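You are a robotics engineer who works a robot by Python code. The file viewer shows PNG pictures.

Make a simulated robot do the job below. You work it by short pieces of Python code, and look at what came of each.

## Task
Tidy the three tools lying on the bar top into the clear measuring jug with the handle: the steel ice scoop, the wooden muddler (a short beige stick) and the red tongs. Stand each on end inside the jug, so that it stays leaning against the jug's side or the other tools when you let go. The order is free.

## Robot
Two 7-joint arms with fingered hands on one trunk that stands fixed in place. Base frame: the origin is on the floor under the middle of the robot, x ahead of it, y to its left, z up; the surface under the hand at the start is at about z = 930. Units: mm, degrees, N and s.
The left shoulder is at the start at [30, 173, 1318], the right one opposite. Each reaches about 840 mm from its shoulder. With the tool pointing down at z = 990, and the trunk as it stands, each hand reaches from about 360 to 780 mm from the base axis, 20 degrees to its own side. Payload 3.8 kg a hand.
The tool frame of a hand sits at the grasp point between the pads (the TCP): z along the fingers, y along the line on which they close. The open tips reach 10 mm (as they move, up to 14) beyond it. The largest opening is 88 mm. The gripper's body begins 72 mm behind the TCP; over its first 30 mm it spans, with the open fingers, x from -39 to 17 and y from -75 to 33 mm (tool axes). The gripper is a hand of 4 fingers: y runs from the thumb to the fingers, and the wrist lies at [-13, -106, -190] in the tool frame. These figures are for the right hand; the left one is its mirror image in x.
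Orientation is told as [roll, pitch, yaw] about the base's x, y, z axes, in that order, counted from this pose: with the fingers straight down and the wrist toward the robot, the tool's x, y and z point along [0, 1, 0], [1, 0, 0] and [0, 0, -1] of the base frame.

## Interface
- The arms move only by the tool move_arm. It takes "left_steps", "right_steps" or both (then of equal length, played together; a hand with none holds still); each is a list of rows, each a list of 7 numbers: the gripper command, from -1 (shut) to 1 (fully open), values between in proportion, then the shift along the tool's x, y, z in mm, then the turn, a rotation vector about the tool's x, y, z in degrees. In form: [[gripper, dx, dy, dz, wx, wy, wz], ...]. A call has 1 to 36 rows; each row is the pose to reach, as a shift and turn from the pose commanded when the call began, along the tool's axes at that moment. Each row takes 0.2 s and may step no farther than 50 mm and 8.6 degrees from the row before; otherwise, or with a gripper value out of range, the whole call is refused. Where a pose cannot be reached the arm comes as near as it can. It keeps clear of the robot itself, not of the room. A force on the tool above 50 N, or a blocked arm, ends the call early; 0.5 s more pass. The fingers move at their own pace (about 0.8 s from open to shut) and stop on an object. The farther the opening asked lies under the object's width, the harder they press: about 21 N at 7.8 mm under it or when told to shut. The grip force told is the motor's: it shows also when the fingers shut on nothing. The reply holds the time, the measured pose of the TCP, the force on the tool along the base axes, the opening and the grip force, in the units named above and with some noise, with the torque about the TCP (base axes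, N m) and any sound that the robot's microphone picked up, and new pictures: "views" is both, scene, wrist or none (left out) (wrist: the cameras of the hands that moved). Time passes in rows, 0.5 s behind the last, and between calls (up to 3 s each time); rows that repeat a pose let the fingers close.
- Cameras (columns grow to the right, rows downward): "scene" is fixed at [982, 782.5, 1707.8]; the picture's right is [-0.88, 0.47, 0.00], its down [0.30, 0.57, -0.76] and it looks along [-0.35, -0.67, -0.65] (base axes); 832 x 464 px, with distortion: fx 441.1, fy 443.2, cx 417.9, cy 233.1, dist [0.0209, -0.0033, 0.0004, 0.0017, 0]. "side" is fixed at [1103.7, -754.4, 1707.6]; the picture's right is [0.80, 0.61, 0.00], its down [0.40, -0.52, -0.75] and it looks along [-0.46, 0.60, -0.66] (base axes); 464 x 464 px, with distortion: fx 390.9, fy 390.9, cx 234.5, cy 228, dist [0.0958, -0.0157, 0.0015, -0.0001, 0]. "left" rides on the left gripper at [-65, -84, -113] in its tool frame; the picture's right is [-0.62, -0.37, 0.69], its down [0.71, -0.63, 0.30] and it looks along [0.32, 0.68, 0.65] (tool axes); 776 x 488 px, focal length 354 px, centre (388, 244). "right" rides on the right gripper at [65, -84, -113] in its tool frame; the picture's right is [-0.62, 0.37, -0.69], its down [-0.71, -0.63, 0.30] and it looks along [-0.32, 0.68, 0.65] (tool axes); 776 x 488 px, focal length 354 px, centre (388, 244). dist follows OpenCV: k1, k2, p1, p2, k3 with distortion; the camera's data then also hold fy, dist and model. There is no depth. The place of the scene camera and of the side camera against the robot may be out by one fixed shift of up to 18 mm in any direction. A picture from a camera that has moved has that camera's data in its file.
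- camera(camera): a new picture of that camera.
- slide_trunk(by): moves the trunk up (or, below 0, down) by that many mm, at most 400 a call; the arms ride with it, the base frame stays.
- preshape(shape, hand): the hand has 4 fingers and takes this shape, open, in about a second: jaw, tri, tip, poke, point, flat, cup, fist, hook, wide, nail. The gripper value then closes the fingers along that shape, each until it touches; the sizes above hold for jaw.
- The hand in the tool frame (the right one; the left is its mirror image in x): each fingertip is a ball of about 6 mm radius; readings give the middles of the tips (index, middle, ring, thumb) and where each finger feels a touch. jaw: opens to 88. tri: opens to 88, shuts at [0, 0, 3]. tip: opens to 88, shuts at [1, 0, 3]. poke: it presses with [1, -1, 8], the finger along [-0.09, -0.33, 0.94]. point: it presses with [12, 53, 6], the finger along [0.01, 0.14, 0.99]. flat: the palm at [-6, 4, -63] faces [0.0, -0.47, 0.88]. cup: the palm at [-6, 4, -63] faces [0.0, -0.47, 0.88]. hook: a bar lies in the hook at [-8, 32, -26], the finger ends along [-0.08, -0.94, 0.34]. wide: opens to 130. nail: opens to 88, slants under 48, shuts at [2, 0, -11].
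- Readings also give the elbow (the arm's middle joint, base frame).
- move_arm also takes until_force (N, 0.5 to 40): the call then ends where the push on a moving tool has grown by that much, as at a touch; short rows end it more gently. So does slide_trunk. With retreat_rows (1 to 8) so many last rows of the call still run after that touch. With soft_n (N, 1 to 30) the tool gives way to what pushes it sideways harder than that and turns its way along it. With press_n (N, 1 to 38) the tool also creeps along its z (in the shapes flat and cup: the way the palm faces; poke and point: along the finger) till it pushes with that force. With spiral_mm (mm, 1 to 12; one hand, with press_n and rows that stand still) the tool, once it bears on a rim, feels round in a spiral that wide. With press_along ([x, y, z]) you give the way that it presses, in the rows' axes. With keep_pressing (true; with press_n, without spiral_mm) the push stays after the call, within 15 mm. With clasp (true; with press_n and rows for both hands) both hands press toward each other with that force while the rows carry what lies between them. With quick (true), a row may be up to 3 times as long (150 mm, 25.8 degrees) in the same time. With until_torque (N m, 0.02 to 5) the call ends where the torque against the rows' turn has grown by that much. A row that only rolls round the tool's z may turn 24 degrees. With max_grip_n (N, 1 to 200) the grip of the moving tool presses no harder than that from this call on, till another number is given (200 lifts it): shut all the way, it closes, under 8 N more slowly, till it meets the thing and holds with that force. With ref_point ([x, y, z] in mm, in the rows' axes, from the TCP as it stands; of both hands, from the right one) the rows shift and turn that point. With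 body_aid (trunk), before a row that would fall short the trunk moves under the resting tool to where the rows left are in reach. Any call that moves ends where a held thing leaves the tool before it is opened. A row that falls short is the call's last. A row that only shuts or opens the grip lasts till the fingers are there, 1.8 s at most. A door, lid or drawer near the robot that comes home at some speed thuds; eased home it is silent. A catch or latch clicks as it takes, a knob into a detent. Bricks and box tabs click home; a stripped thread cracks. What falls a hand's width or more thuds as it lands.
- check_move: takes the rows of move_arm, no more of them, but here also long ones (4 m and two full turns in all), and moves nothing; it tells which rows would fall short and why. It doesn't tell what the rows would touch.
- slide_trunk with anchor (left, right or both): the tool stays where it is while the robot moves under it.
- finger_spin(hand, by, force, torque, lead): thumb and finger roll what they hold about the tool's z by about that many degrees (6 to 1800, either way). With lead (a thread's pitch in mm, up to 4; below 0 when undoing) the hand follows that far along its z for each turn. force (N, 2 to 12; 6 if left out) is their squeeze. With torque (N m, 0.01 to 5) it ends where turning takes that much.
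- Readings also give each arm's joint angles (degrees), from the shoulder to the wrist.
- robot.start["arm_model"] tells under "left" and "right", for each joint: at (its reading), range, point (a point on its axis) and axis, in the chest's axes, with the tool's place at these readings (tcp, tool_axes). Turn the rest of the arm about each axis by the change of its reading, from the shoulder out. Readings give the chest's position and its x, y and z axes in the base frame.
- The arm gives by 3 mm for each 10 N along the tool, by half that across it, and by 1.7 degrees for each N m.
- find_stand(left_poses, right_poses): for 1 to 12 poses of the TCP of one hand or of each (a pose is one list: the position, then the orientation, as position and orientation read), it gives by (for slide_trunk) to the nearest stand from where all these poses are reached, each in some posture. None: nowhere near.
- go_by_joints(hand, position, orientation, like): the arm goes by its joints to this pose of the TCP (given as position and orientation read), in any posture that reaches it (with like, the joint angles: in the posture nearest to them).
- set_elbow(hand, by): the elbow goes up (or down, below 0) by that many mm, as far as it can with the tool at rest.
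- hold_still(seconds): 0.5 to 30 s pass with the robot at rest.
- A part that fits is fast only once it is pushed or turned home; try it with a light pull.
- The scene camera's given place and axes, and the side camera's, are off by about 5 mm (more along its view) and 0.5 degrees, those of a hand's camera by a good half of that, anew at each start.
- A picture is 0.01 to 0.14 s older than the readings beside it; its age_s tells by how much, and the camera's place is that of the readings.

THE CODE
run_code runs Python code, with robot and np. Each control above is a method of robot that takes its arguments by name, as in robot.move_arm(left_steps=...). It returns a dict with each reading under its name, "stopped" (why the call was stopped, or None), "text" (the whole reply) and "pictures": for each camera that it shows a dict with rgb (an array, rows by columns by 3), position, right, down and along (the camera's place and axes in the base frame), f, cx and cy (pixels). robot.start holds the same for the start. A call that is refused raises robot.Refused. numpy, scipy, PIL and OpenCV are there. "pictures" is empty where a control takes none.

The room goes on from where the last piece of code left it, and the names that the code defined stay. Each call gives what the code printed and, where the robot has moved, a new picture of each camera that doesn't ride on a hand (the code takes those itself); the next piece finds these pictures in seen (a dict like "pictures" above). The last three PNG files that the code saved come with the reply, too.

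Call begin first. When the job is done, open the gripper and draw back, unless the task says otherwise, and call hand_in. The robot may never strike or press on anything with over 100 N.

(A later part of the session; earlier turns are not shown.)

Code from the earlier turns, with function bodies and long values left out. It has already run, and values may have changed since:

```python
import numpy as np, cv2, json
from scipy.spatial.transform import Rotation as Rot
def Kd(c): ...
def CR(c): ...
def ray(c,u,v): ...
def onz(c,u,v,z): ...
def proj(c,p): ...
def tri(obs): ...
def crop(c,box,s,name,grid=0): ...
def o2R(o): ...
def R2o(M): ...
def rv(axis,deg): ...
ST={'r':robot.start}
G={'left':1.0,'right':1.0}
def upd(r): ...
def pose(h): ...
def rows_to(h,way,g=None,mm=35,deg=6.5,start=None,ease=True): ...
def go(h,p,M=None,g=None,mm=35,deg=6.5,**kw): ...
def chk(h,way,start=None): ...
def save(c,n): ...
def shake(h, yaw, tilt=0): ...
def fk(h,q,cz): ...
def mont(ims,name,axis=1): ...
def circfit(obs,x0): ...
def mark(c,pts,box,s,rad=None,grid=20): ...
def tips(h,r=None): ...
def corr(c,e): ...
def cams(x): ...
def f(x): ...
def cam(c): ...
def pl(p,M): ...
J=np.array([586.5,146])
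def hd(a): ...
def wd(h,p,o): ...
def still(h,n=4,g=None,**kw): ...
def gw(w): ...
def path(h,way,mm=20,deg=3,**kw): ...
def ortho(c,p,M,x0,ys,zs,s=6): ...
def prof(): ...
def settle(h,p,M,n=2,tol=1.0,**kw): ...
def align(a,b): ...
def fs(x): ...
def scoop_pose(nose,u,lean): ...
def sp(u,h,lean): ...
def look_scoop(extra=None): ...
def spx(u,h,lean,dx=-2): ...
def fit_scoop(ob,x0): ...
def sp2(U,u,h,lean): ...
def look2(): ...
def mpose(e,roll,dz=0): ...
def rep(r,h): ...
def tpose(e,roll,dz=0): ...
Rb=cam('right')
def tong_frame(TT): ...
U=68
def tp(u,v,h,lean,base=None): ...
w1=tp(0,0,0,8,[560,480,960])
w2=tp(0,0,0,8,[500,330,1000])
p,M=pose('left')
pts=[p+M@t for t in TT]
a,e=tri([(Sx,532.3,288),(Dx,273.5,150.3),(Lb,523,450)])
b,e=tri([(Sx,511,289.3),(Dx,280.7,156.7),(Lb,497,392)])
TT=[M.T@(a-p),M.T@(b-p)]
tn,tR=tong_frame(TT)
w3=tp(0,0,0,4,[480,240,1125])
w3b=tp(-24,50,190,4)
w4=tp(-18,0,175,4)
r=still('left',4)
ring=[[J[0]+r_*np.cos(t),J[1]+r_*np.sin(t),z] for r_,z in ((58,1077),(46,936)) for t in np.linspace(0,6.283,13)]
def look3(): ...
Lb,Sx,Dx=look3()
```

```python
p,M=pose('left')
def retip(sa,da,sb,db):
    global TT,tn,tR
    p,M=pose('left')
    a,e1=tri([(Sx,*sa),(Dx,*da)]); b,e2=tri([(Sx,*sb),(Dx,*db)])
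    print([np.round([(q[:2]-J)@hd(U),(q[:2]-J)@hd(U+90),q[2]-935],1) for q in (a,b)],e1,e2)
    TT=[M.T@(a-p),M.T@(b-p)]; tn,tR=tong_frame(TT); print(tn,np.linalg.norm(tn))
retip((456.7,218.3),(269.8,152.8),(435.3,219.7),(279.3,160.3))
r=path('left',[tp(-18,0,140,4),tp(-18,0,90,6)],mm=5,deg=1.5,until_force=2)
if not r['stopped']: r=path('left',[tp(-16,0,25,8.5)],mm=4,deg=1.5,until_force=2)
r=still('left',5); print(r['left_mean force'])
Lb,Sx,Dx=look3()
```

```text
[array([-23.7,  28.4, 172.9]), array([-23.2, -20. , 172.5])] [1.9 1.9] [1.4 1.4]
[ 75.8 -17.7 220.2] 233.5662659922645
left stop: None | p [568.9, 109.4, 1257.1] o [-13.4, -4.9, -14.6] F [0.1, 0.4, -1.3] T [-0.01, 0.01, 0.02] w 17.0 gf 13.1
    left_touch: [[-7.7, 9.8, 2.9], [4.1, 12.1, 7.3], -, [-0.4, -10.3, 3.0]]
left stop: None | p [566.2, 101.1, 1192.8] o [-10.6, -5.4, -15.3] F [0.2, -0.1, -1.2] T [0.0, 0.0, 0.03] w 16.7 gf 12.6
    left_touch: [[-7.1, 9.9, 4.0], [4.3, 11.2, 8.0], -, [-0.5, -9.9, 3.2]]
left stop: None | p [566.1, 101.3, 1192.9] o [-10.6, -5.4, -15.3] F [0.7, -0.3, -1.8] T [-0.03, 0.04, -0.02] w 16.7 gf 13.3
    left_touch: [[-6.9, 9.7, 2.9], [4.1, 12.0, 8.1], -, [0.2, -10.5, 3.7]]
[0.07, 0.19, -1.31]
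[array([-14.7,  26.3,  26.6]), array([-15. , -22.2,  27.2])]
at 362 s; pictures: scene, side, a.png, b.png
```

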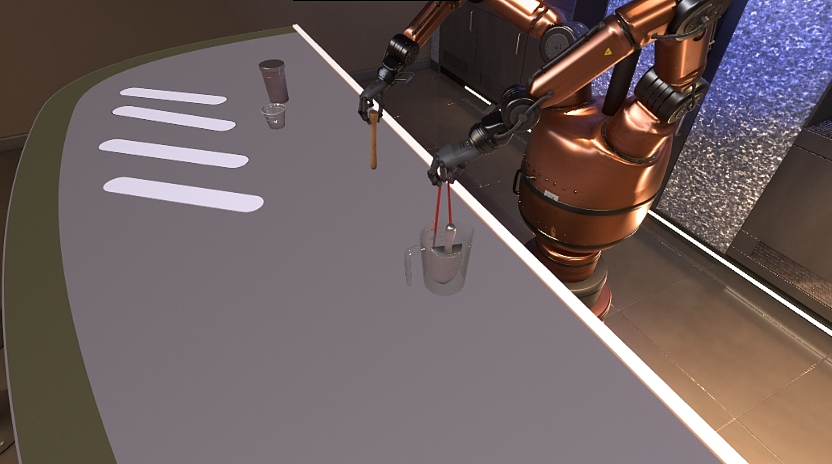

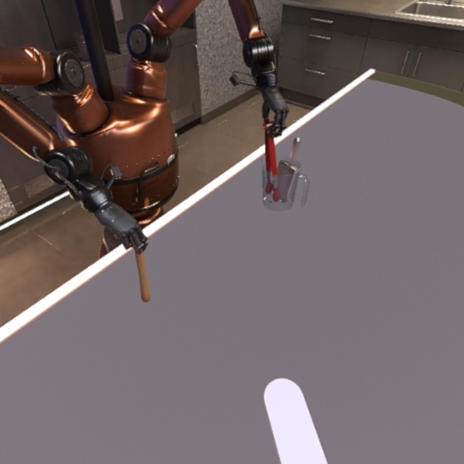

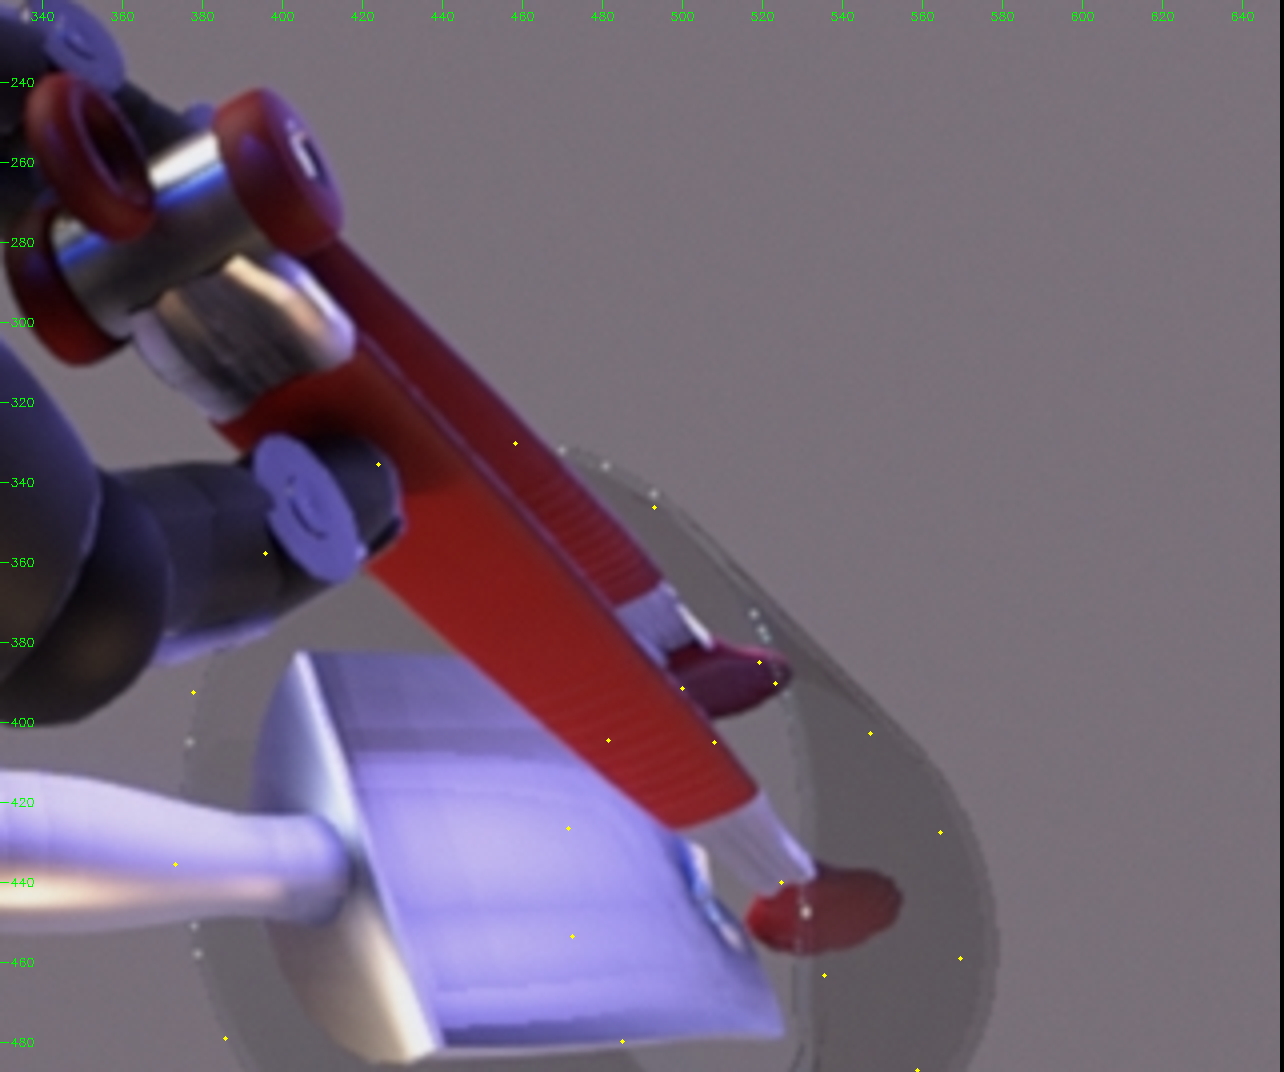

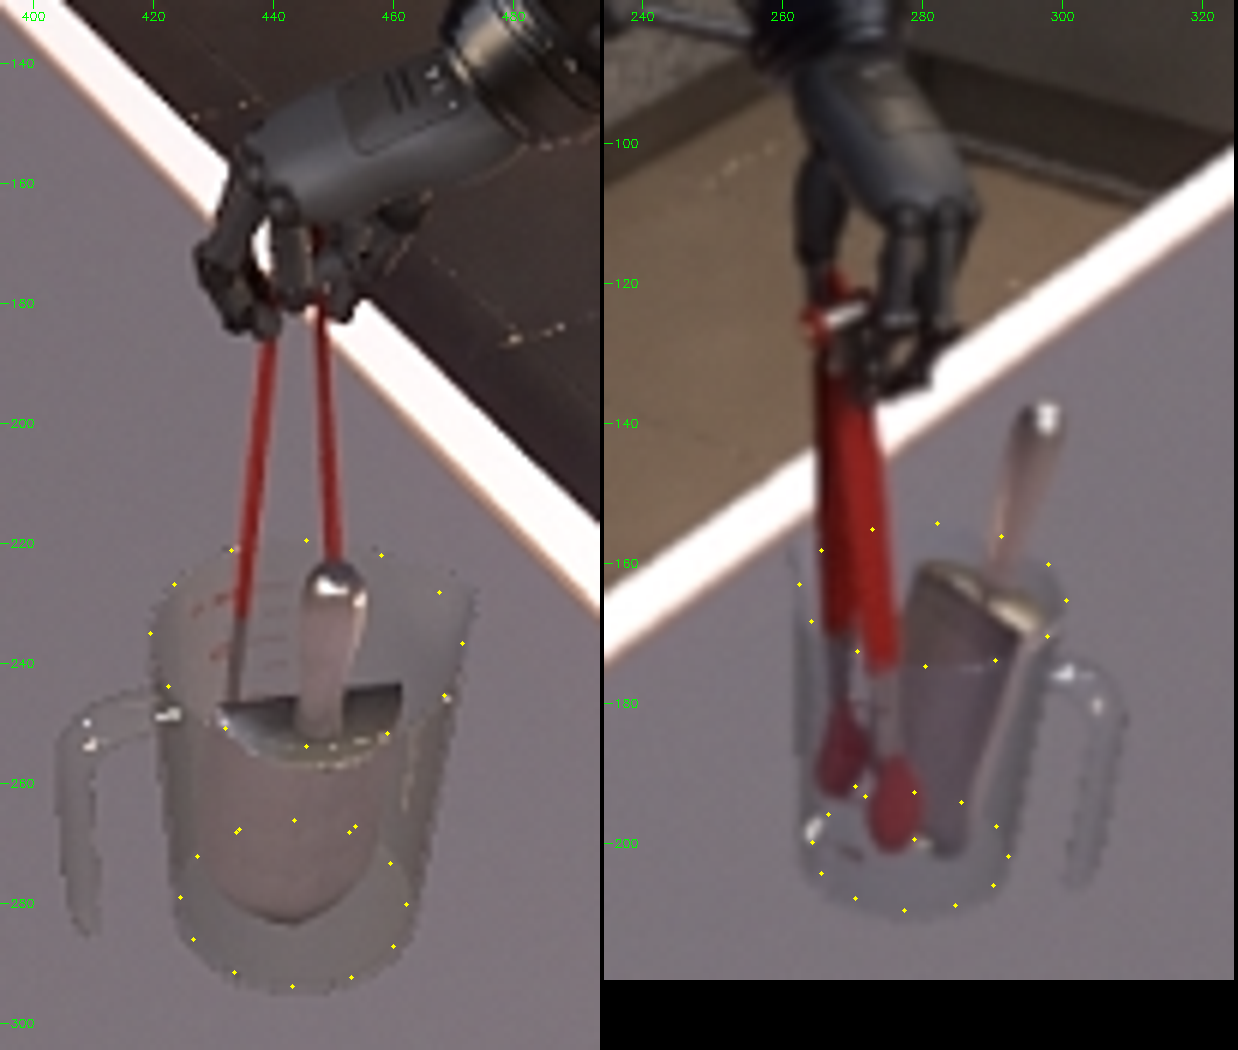

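```python
p,M=pose('left')
off=np.r_[hd(U)*-9.5+hd(U+90)*-2.5,0]
TT=[t+M.T@off for t in TT]; tn,tR=tong_frame(TT)
print('lean now',np.degrees(np.arcsin(-(M@tR[:,2])[:2]@hd(U))))
r=path('left',[tp(-14,0,20,7),tp(-14,0,8,7)],mm=2.5,deg=1,until_force=1.5)
for i in range(7):
    r=still('left',6); fz=r['left_mean force'][2]; print(r['left_mean force'])
    if fz>-0.7: break
    p,M=pose('left'); r=upd(robot.move_arm(left_steps=[[G['left']]+list(map(float,M.T@[0,0,-d]))+[0,0,0] for d in (0.8,1.6,2.4)],until_force=1.5)); print(r['stopped'],r['left_position'])
Lb,Sx,Dx=look3()
```

```text
lean now 6.282454647820599
left stop: None | p [572.4, 106.5, 1172.9] o [-9.7, -5.2, -15.2] F [-0.7, 0.4, -1.6] T [0.03, 0.02, 0.05] w 16.7 gf 13.0
    left_touch: [[-7.7, 9.4, 2.2], [4.7, 12.2, 8.3], -, [0.2, -9.2, 3.3]]
left stop: None | p [572.6, 106.6, 1173.3] o [-9.7, -5.2, -15.1] F [0.3, -1.0, -1.0] T [-0.01, 0.0, -0.03] w 17.4 gf 13.4
    left_touch: [[-5.7, 9.9, 3.3], [3.9, 10.5, 7.2], -, [-1.0, -9.6, 2.9]]
[-0.06, -0.16, -1.12]
None [573.7, 106.9, 1170.4]
left stop: None | p [573.9, 106.9, 1170.7] o [-9.7, -5.2, -15.1] F [0.3, 0.2, -0.4] T [-0.03, 0.01, -0.02] w 17.4 gf 12.6
    left_touch: [[-5.5, 10.1, 3.6], [3.4, 11.0, 6.5], -, [-0.1, -9.6, 3.7]]
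[-0.19, 0.0, -1.14]
None [572.6, 106.9, 1168.9]
left stop: None | p [572.4, 107.1, 1168.9] o [-9.7, -5.2, -15.1] F [0.5, 1.1, 0.6] T [-0.03, 0.01, -0.02] w 17.4 gf 13.1
    left_touch: [[-5.8, 9.8, 3.5], [4.0, 12.1, 7.2], -, [-0.2, -9.8, 3.1]]
[-0.05, 0.17, 0.49]
[array([-13.1,  21.5,   3.1]), array([-13.1, -27. ,   3.4])]
at 370 s; pictures: scene, side, a.png, b.png
```

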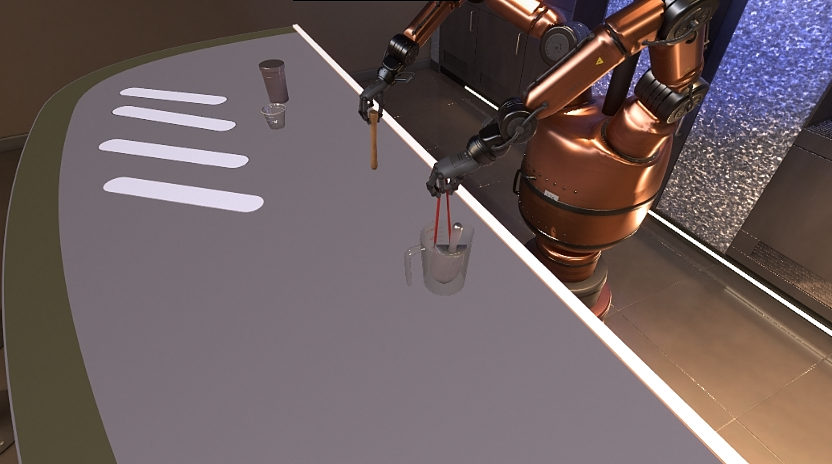

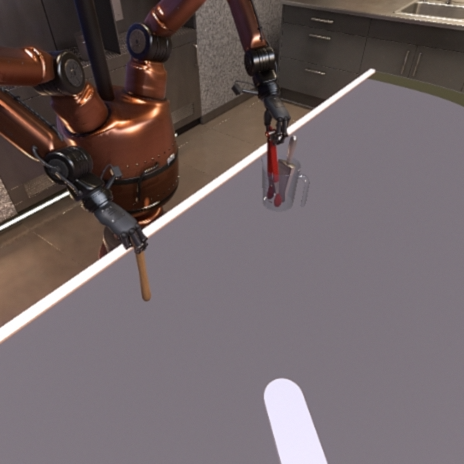

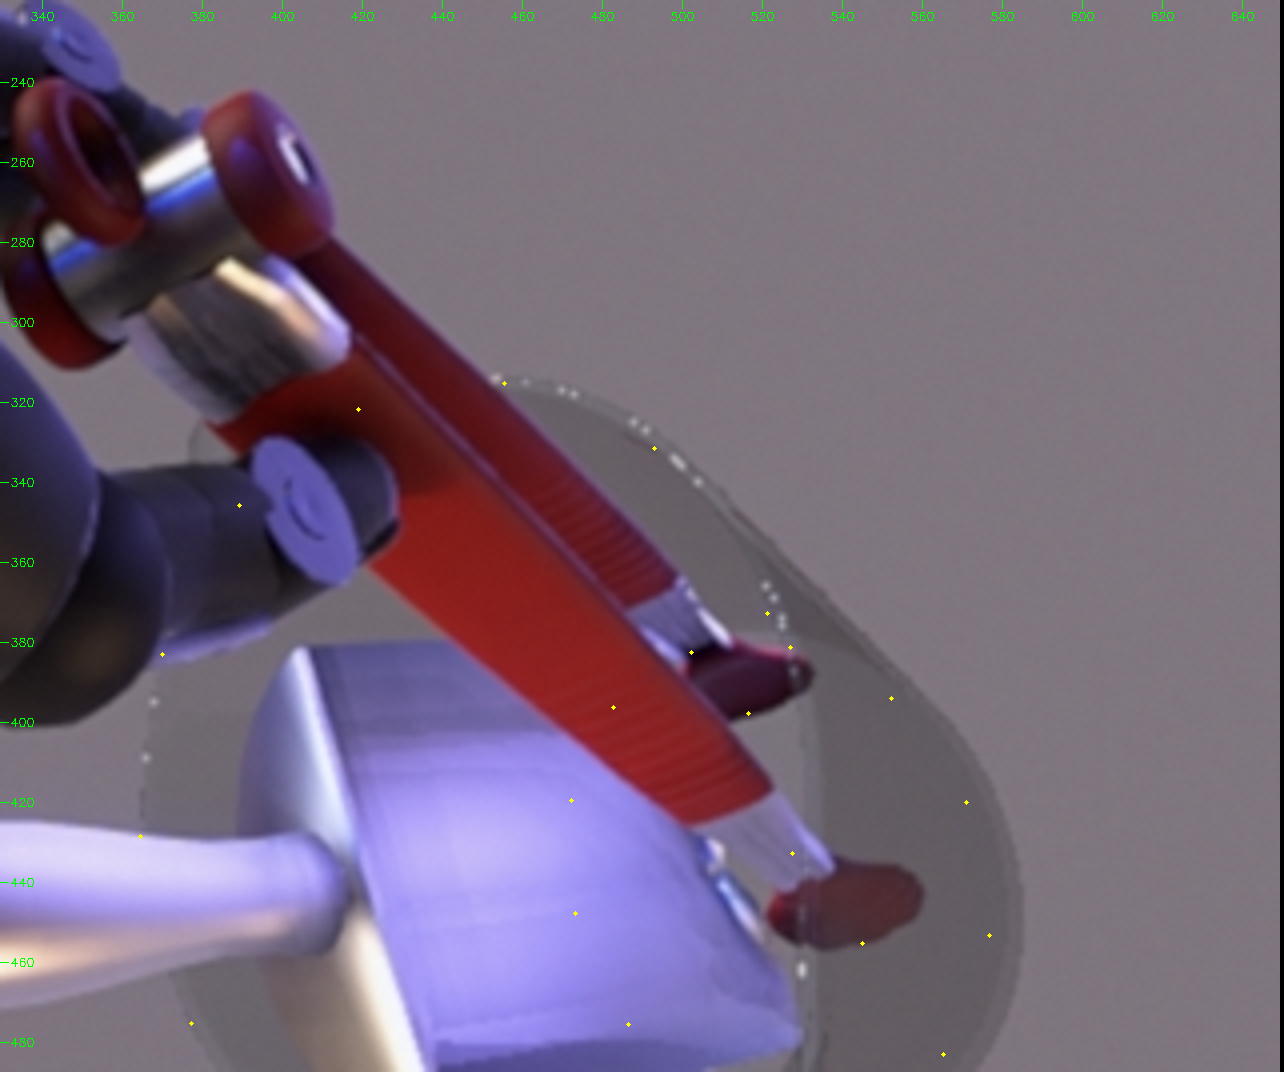

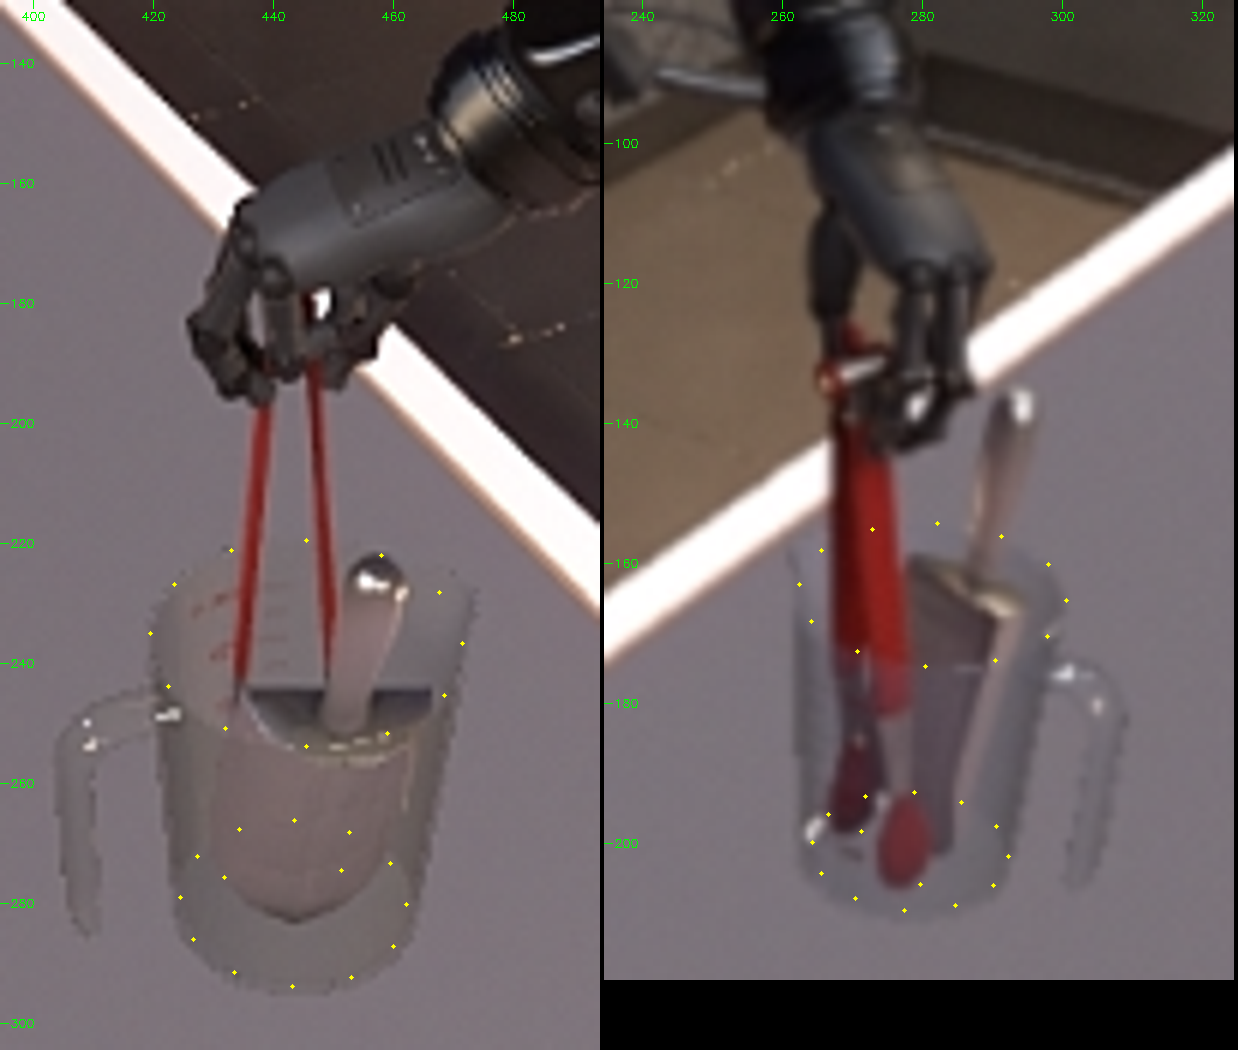

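```python
def uv(q): return np.round([(q[:2]-J)@hd(U),(q[:2]-J)@hd(U+90),q[2]-935],1)
a=onz(Dx,268.7,198.3,936); b=onz(Dx,276.3,206.3,936); print(uv(a),uv(b))
ut=(uv(a)[0]+uv(b)[0])/2; vt=(uv(a)[1]+uv(b)[1])/2
p,M=pose('left'); print('tcp',uv(p))
ug=ut+(-44-ut)*232/141; print('target u',ug)
du=max(ug+2-uv(p)[0],-20)
r=go('left',p+np.r_[hd(U)*du,-2],rv(np.cross([0,0,1],np.r_[hd(U),0]),-2)@M,mm=1.5,until_force=2.5)
r=still('left',5); print(r['left_mean force'])
La=cam('left')
for w in (19,23,27,34):
    r=still('left',3,g=gw(w),max_grip_n=200)
r=still('left',5,g=gw(44)); print(r['left_mean force'])
Lb,Sx,Dx=look3()
```

```text
[-18.8  27.8   1. ] [-22.  -20.6   1. ]
tcp [-41.3  -1.5 233.9]
target u -59.23120567375887
left stop: stopped in row 6 (left hand): the force on the tool changed by as much as was asked; the commanded pose now lies on the row's line, as far along as the tool got | p [568.3, 100.4, 1167.6] o [-8.8, -5.0, -15.0] F [-0.8, 0.7, 1.6] T [-0.03, 0.0, 0.0] w 17.7 gf 12.7
    left_touch: [[-6.1, 10.0, 2.8], [3.5, 10.9, 6.4], -, [-0.2, -9.8, 3.1]]
left stop: None | p [568.6, 100.0, 1167.1] o [-8.8, -5.1, -15.1] F [-0.5, -0.6, 2.0] T [-0.02, -0.04, -0.03] w 18.6 gf 12.5
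    left_touch: [[-5.5, 10.2, 3.4], [4.3, 10.5, 7.4], -, [-0.3, -9.9, 1.8]]
[-0.01, -0.29, 2.23]
left stop: None | p [570.5, 100.2, 1167.1] o [-8.8, -5.0, -15.1] F [0.1, 1.5, 0.7] T [-0.01, 0.03, 0.0] w 20.9 gf 0.0
    left_touch: [[-5.6, 10.1, 3.2], [4.1, 12.0, 6.4], -, [0.0, -11.2, 2.4]]
left stop: None | p [570.7, 100.1, 1167.0] o [-8.8, -5.0, -15.1] F [0.7, 0.4, 1.3] T [-0.03, 0.02, -0.01] w 21.9 gf 5.3
    left_touch: [[-5.8, 14.5, 2.7], -, -, [-1.0, -7.9, 2.4]]
left stop: None | p [570.7, 100.1, 1166.7] o [-8.8, -5.0, -15.1] F [0.3, 0.1, 0.1] T [0.04, -0.01, 0.0] w 25.2 gf 0.0
left stop: None | p [570.8, 100.1, 1166.8] o [-8.8, -5.0, -15.1] F [0.6, -0.5, 1.3] T [0.0, -0.01, 0.01] w 35.0 gf 0.0
left stop: None | p [570.0, 101.1, 1165.5] o [-8.8, -5.0, -15.1] F [-0.1, 0.0, 0.4] T [0.03, -0.03, -0.02] w 43.1 gf 0.0
[-0.09, 0.07, -0.02]
[array([-16.1,  22.7,   0.3]), array([-16.1, -25.7,   0.3])]
at 379 s; pictures: scene, side, a.png, b.png
```

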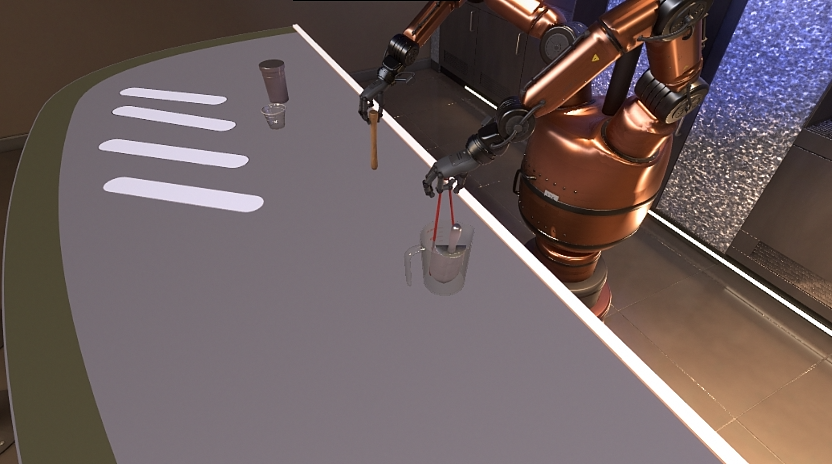

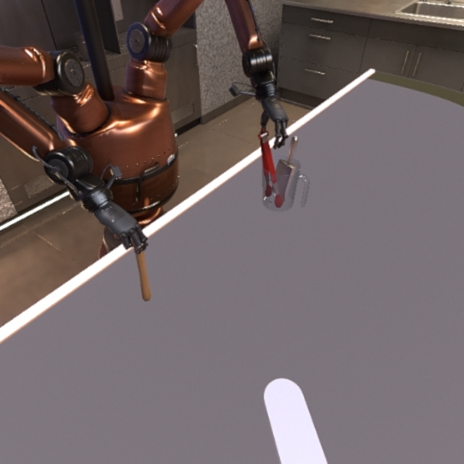

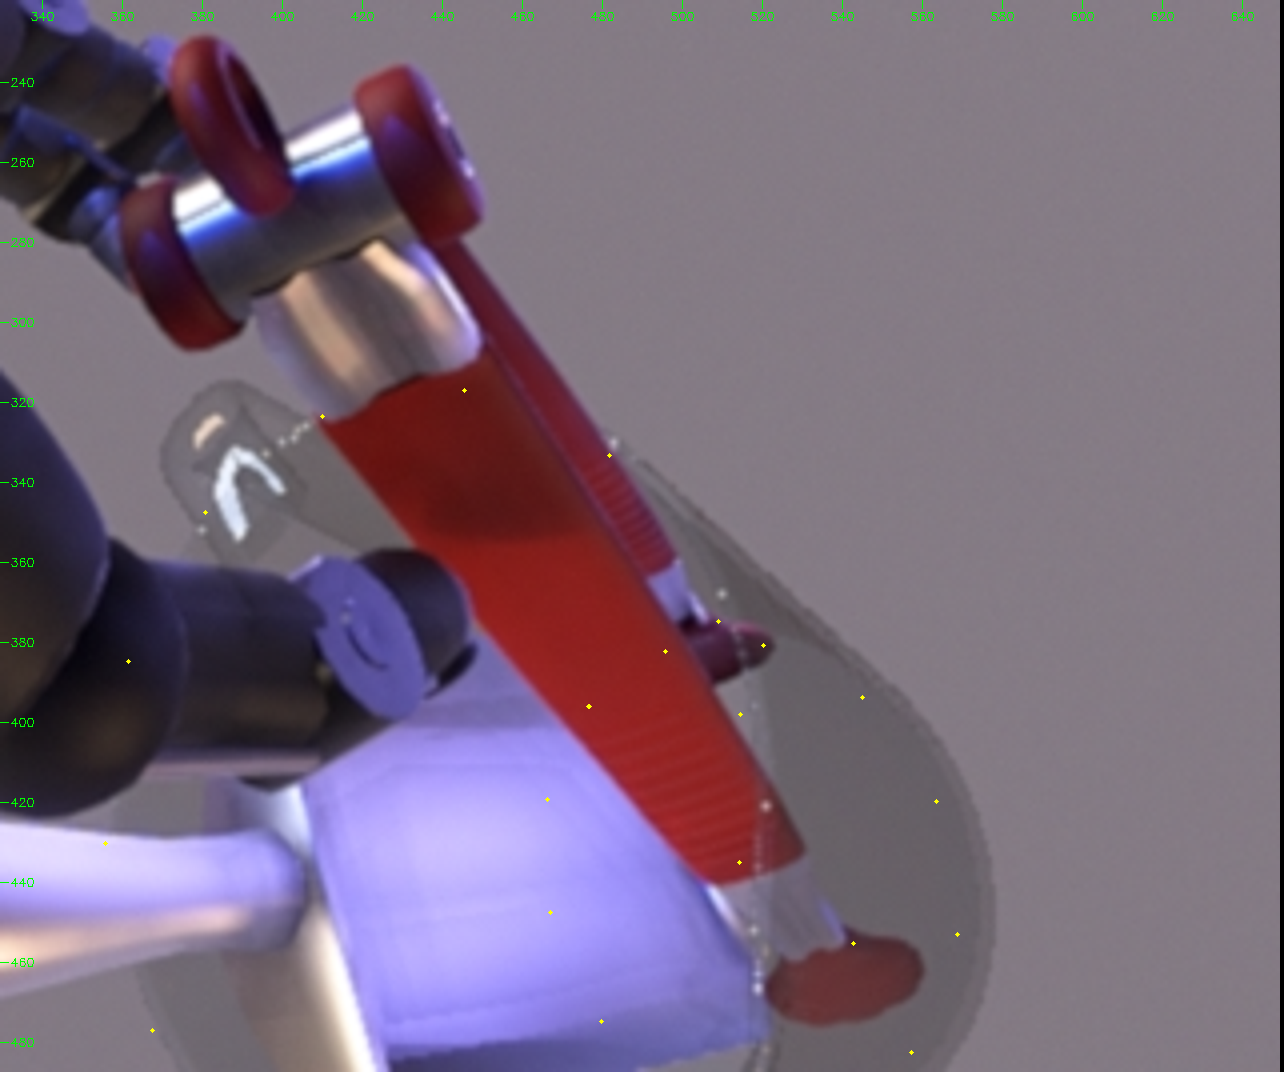

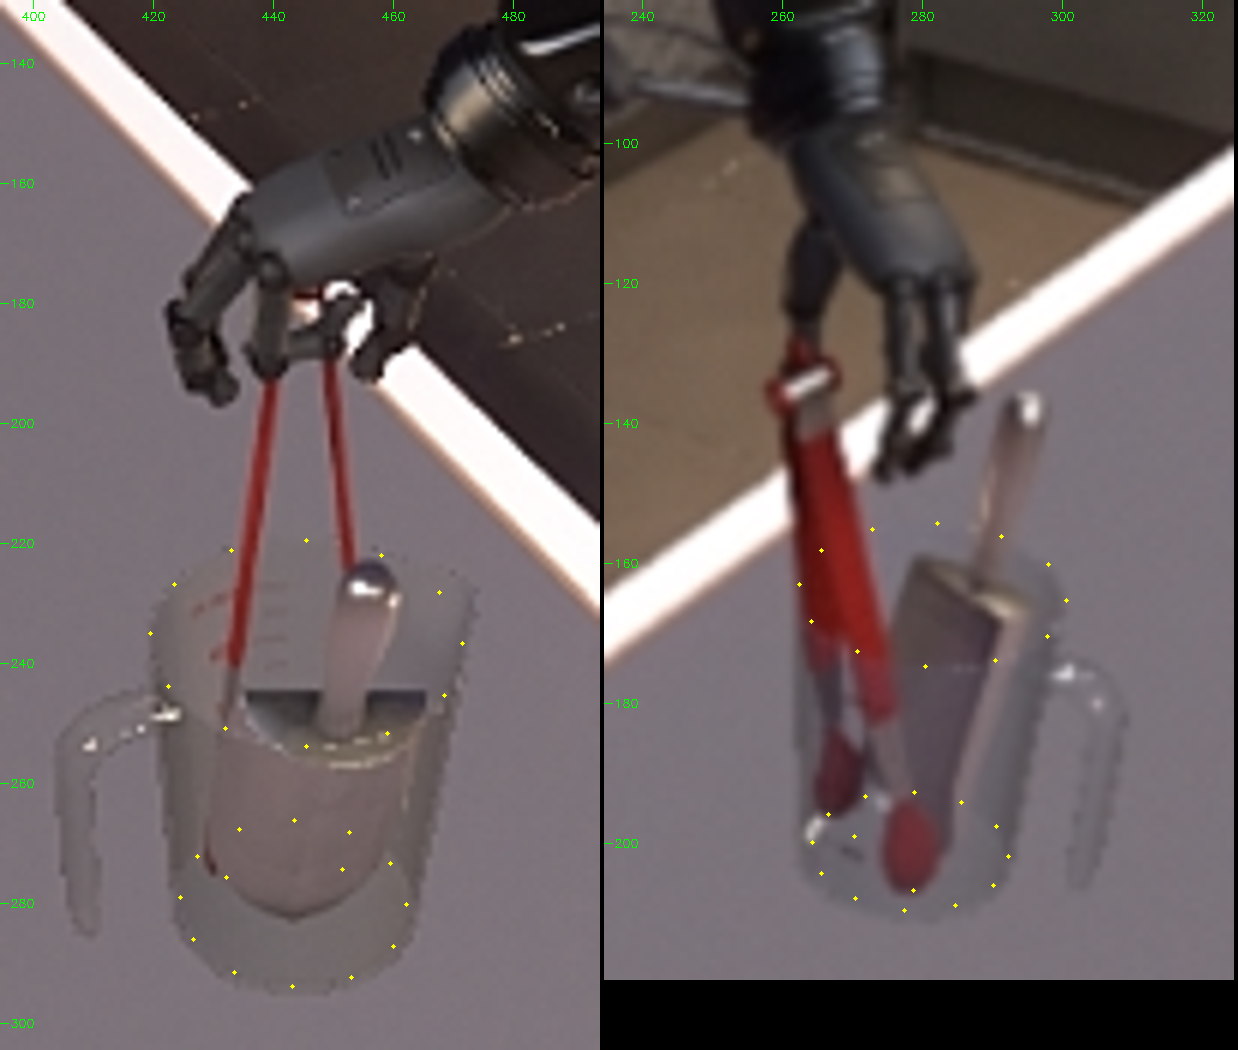

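```python
p,M=pose('left')
r=go('left',p+np.r_[hd(U)*6,85],M,mm=6,until_force=2.5)
go('left',[510,260,1290],[0,0,-30],mm=25)
La=cam('left')
go('left',[560,400,1200],[0,0,-85],mm=25)
Lb,Sx,Dx,Rb=cam('left'),cam('scene'),cam('side'),cam('right')
mont([crop(La,(400,0,700,330),3,None,20),crop(Lb,(250,0,550,330),3,None,20)],'a.png')
mont([crop(Sx,(395,160,495,305),6,None,10),crop(Dx,(245,115,325,220),8,None,10),crop(Rb,(180,200,480,440),2,None,20)],'b.png')
print(ST['r']['right_touch'],ST['r']['right_grip_width'],ST['r']['left_elbow'])
```

```text
left stop: None | p [573.4, 107.3, 1252.9] o [-8.8, -5.0, -15.1] F [-0.2, 1.2, 0.0] T [0.0, 0.03, -0.05] w 43.1 gf 0.0
left stop: None | p [510.1, 261.1, 1289.6] o [-0.3, -0.3, -30.2] F [0.3, -0.5, 0.4] T [0.0, -0.05, 0.03] w 43.1 gf 0.0
left stop: None | p [556.2, 392.2, 1202.9] o [0.0, 0.3, -82.9] F [0.0, -0.3, 0.3] T [0.0, 0.0, 0.01] w 43.0 gf 0.0
    left hand out of reach, approached as far as the arm can: row 9 (row 9: the arm is stretched; short by 7.0 mm and 2.0 degrees)
[[7.4, 11.1, 2.9], [-2.9, 5.6, 3.0], None, [1.1, -10.6, 1.9]] 13.8 [304.2, 344.4, 1354.4]
at 387 s; pictures: scene, side, a.png, b.png
```

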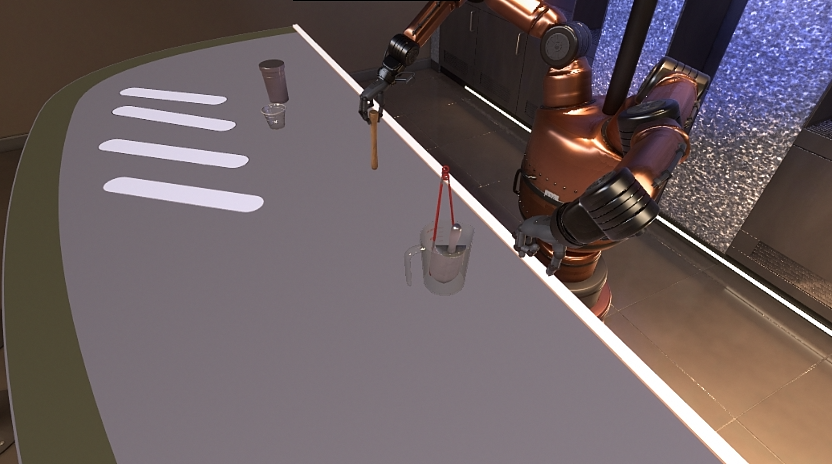

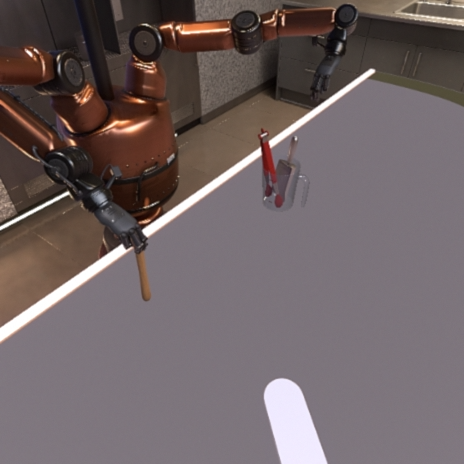

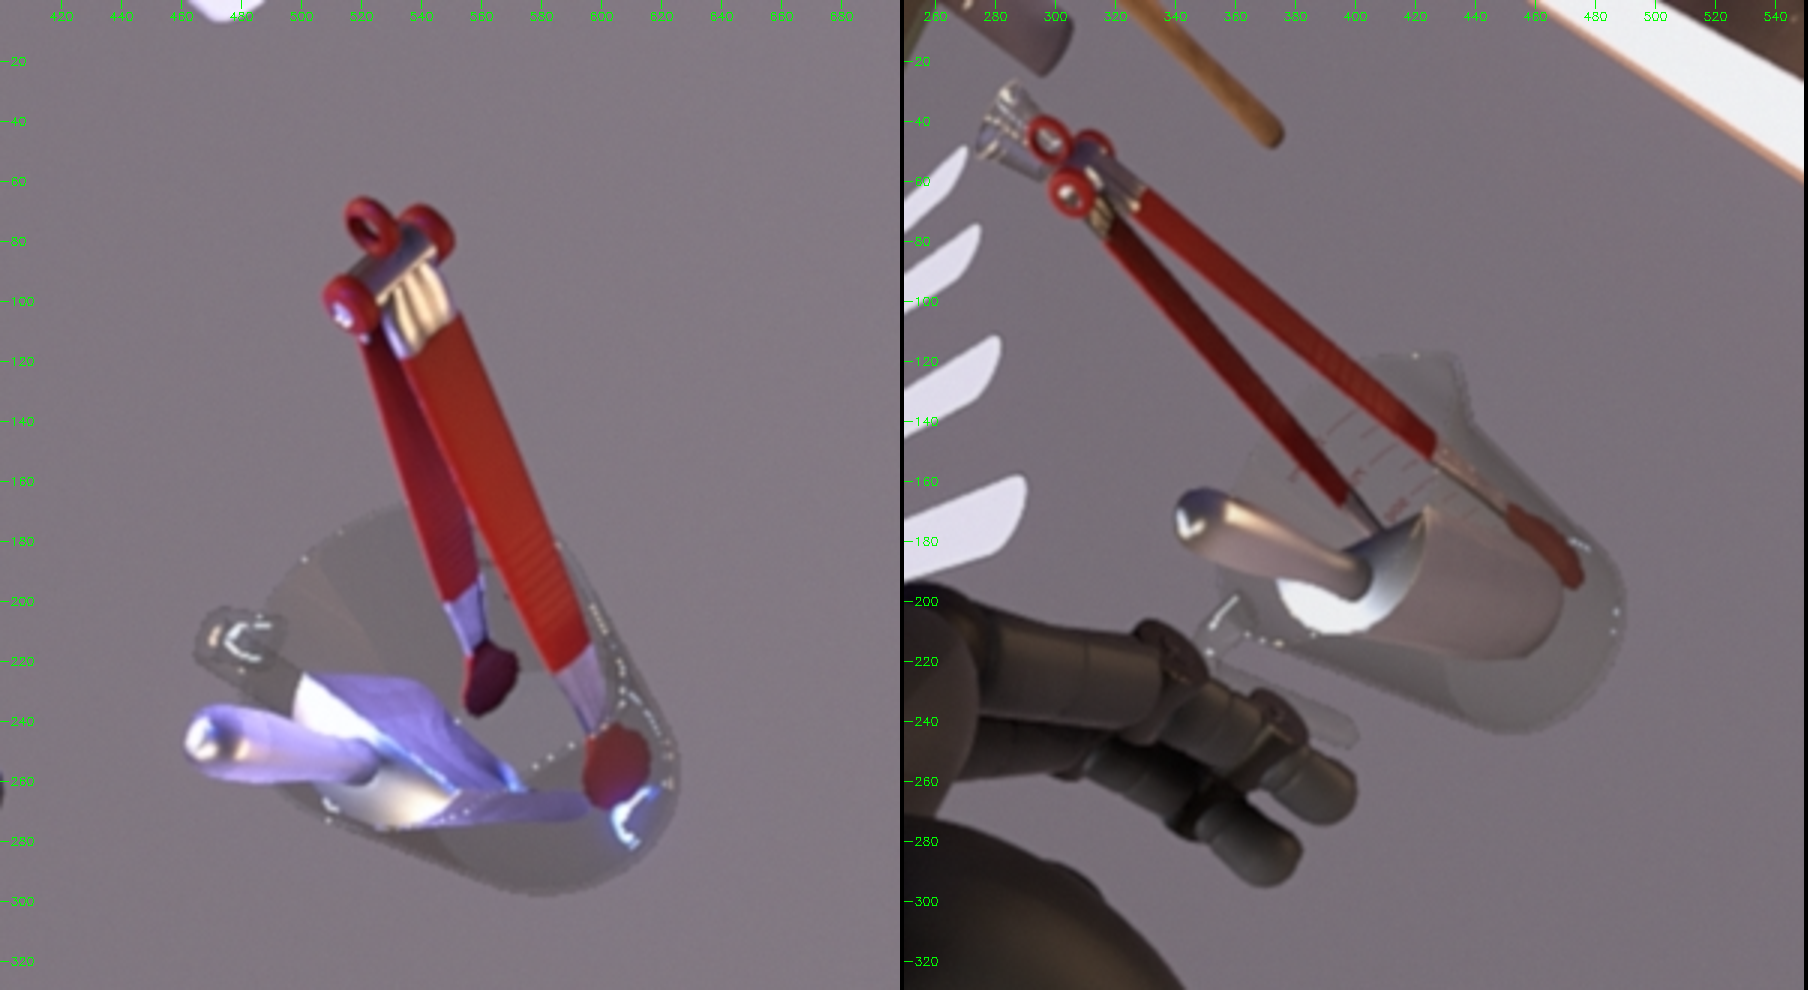

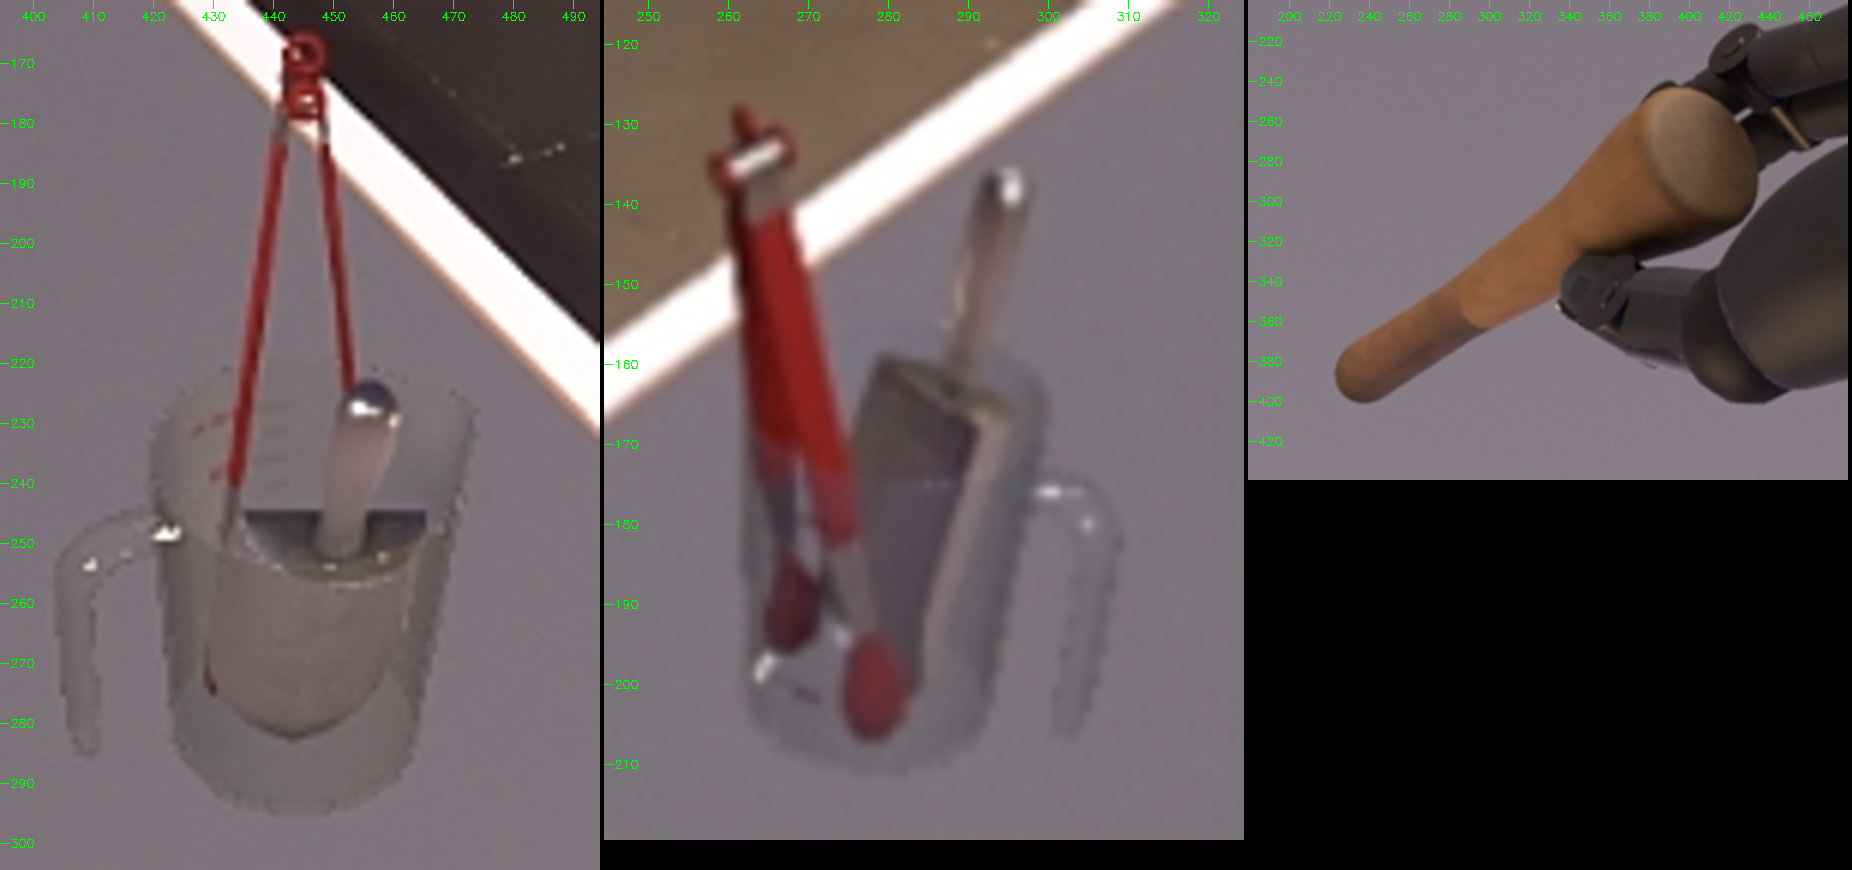

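```python
def mud_from_ray(c,u,v,cx=4.5,dist=164.5):
    p,M=pose('right'); o,r=ray(c,u,v); g=p+M@[cx,0,2.5]
    b=(o-g)@r; t=-b+np.sqrt(b*b-((o-g)@(o-g)-dist**2)); q=o+r*t
    mz=M.T@(q-g)/dist; return np.array([cx,0,2.5])+mz*(dist+7),mz
p,M=pose('right')
foot,mz=mud_from_ray(Rb,237,386.5,5.5); fw=p+M@foot; print(foot,mz.round(3).tolist(),fw, tri([(Rb,237,386.5),(Lb,371,43)]))
# lean the top 12 deg toward the fingers, a little toward the middle finger
ld=M@np.array([-np.sin(np.radians(15)),np.cos(np.radians(15)),0]); ld[2]=0; ld/=np.linalg.norm(ld)
dn=-(ld*np.sin(np.radians(11))+np.array([0,0,np.cos(np.radians(11))]))
Mv=Rot.from_rotvec(align(M@mz,dn)).as_matrix()@M
fw[2]=938
r=path('right',[(fw-Mv@foot,Mv)],mm=5,deg=2,until_force=2)
for i in range(7):
    r=still('right',5); fz=r['right_mean force'][2]; print(r['right_mean force'])
    if fz>-0.2: break
    p,M=pose('right'); r=upd(robot.move_arm(right_steps=[[G['right']]+list(map(float,M.T@[0,0,-d]))+[0,0,0] for d in (0.8,1.6,2.4)],until_force=1.2)); print(r['stopped'],r['right_position'])
p,M=pose('right'); print(p+M@foot)
Ra=cam('right'); mont([crop(Ra,(180,200,480,440),3,None,20)],'a.png')
```

```text
[-25.4 -11.8 170.8] [-0.18, -0.069, 0.981] [ 540.4 -393.8  937. ] (array([ 542.5, -393.1,  947. ]), array([3., 3.]))
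right stop: None | p [572.6, -408.2, 1106.0] o [12.8, 6.8, -3.4] F [0.6, 0.1, -1.1] T [-0.02, -0.02, 0.01] w 13.8 gf 6.0
    right_touch: [[6.3, 10.6, 2.7], [-3.9, 6.1, 3.5], -, [0.8, -10.5, 1.8]]
right stop: None | p [572.4, -408.3, 1106.1] o [12.7, 6.7, -3.5] F [0.4, 1.0, -0.6] T [0.04, -0.02, -0.03] w 13.8 gf 5.9
    right_touch: [[6.8, 10.5, 2.5], [-4.1, 6.3, 1.9], -, [1.3, -11.1, 2.0]]
[0.12, -0.14, -0.64]
None [571.5, -410.9, 1104.3]
right stop: None | p [570.2, -412.7, 1104.1] o [12.7, 6.7, -3.5] F [-0.4, -0.5, -1.7] T [0.01, -0.01, 0.0] w 13.8 gf 5.9
    right_touch: [[7.6, 9.9, 3.0], [-3.9, 6.4, 2.6], -, [1.1, -11.5, 1.6]]
[-0.02, 0.01, -0.49]
stopped in row 3 (right hand): the force on the tool changed by as much as was asked; the commanded pose now lies on the row's line, as far along as the tool got [571.4, -410.8, 1102.8]
right stop: None | p [570.9, -410.4, 1102.6] o [12.7, 6.6, -3.4] F [0.0, -0.3, -0.2] T [0.03, -0.02, 0.01] w 13.8 gf 6.1
    right_touch: [[7.4, 11.0, 3.3], [-2.7, 5.2, 3.7], -, [1.0, -11.1, 2.5]]
[0.12, 0.04, 0.44]
[ 540.2 -395.8  932.9]
at 395 s; pictures: scene, side, a.png
```

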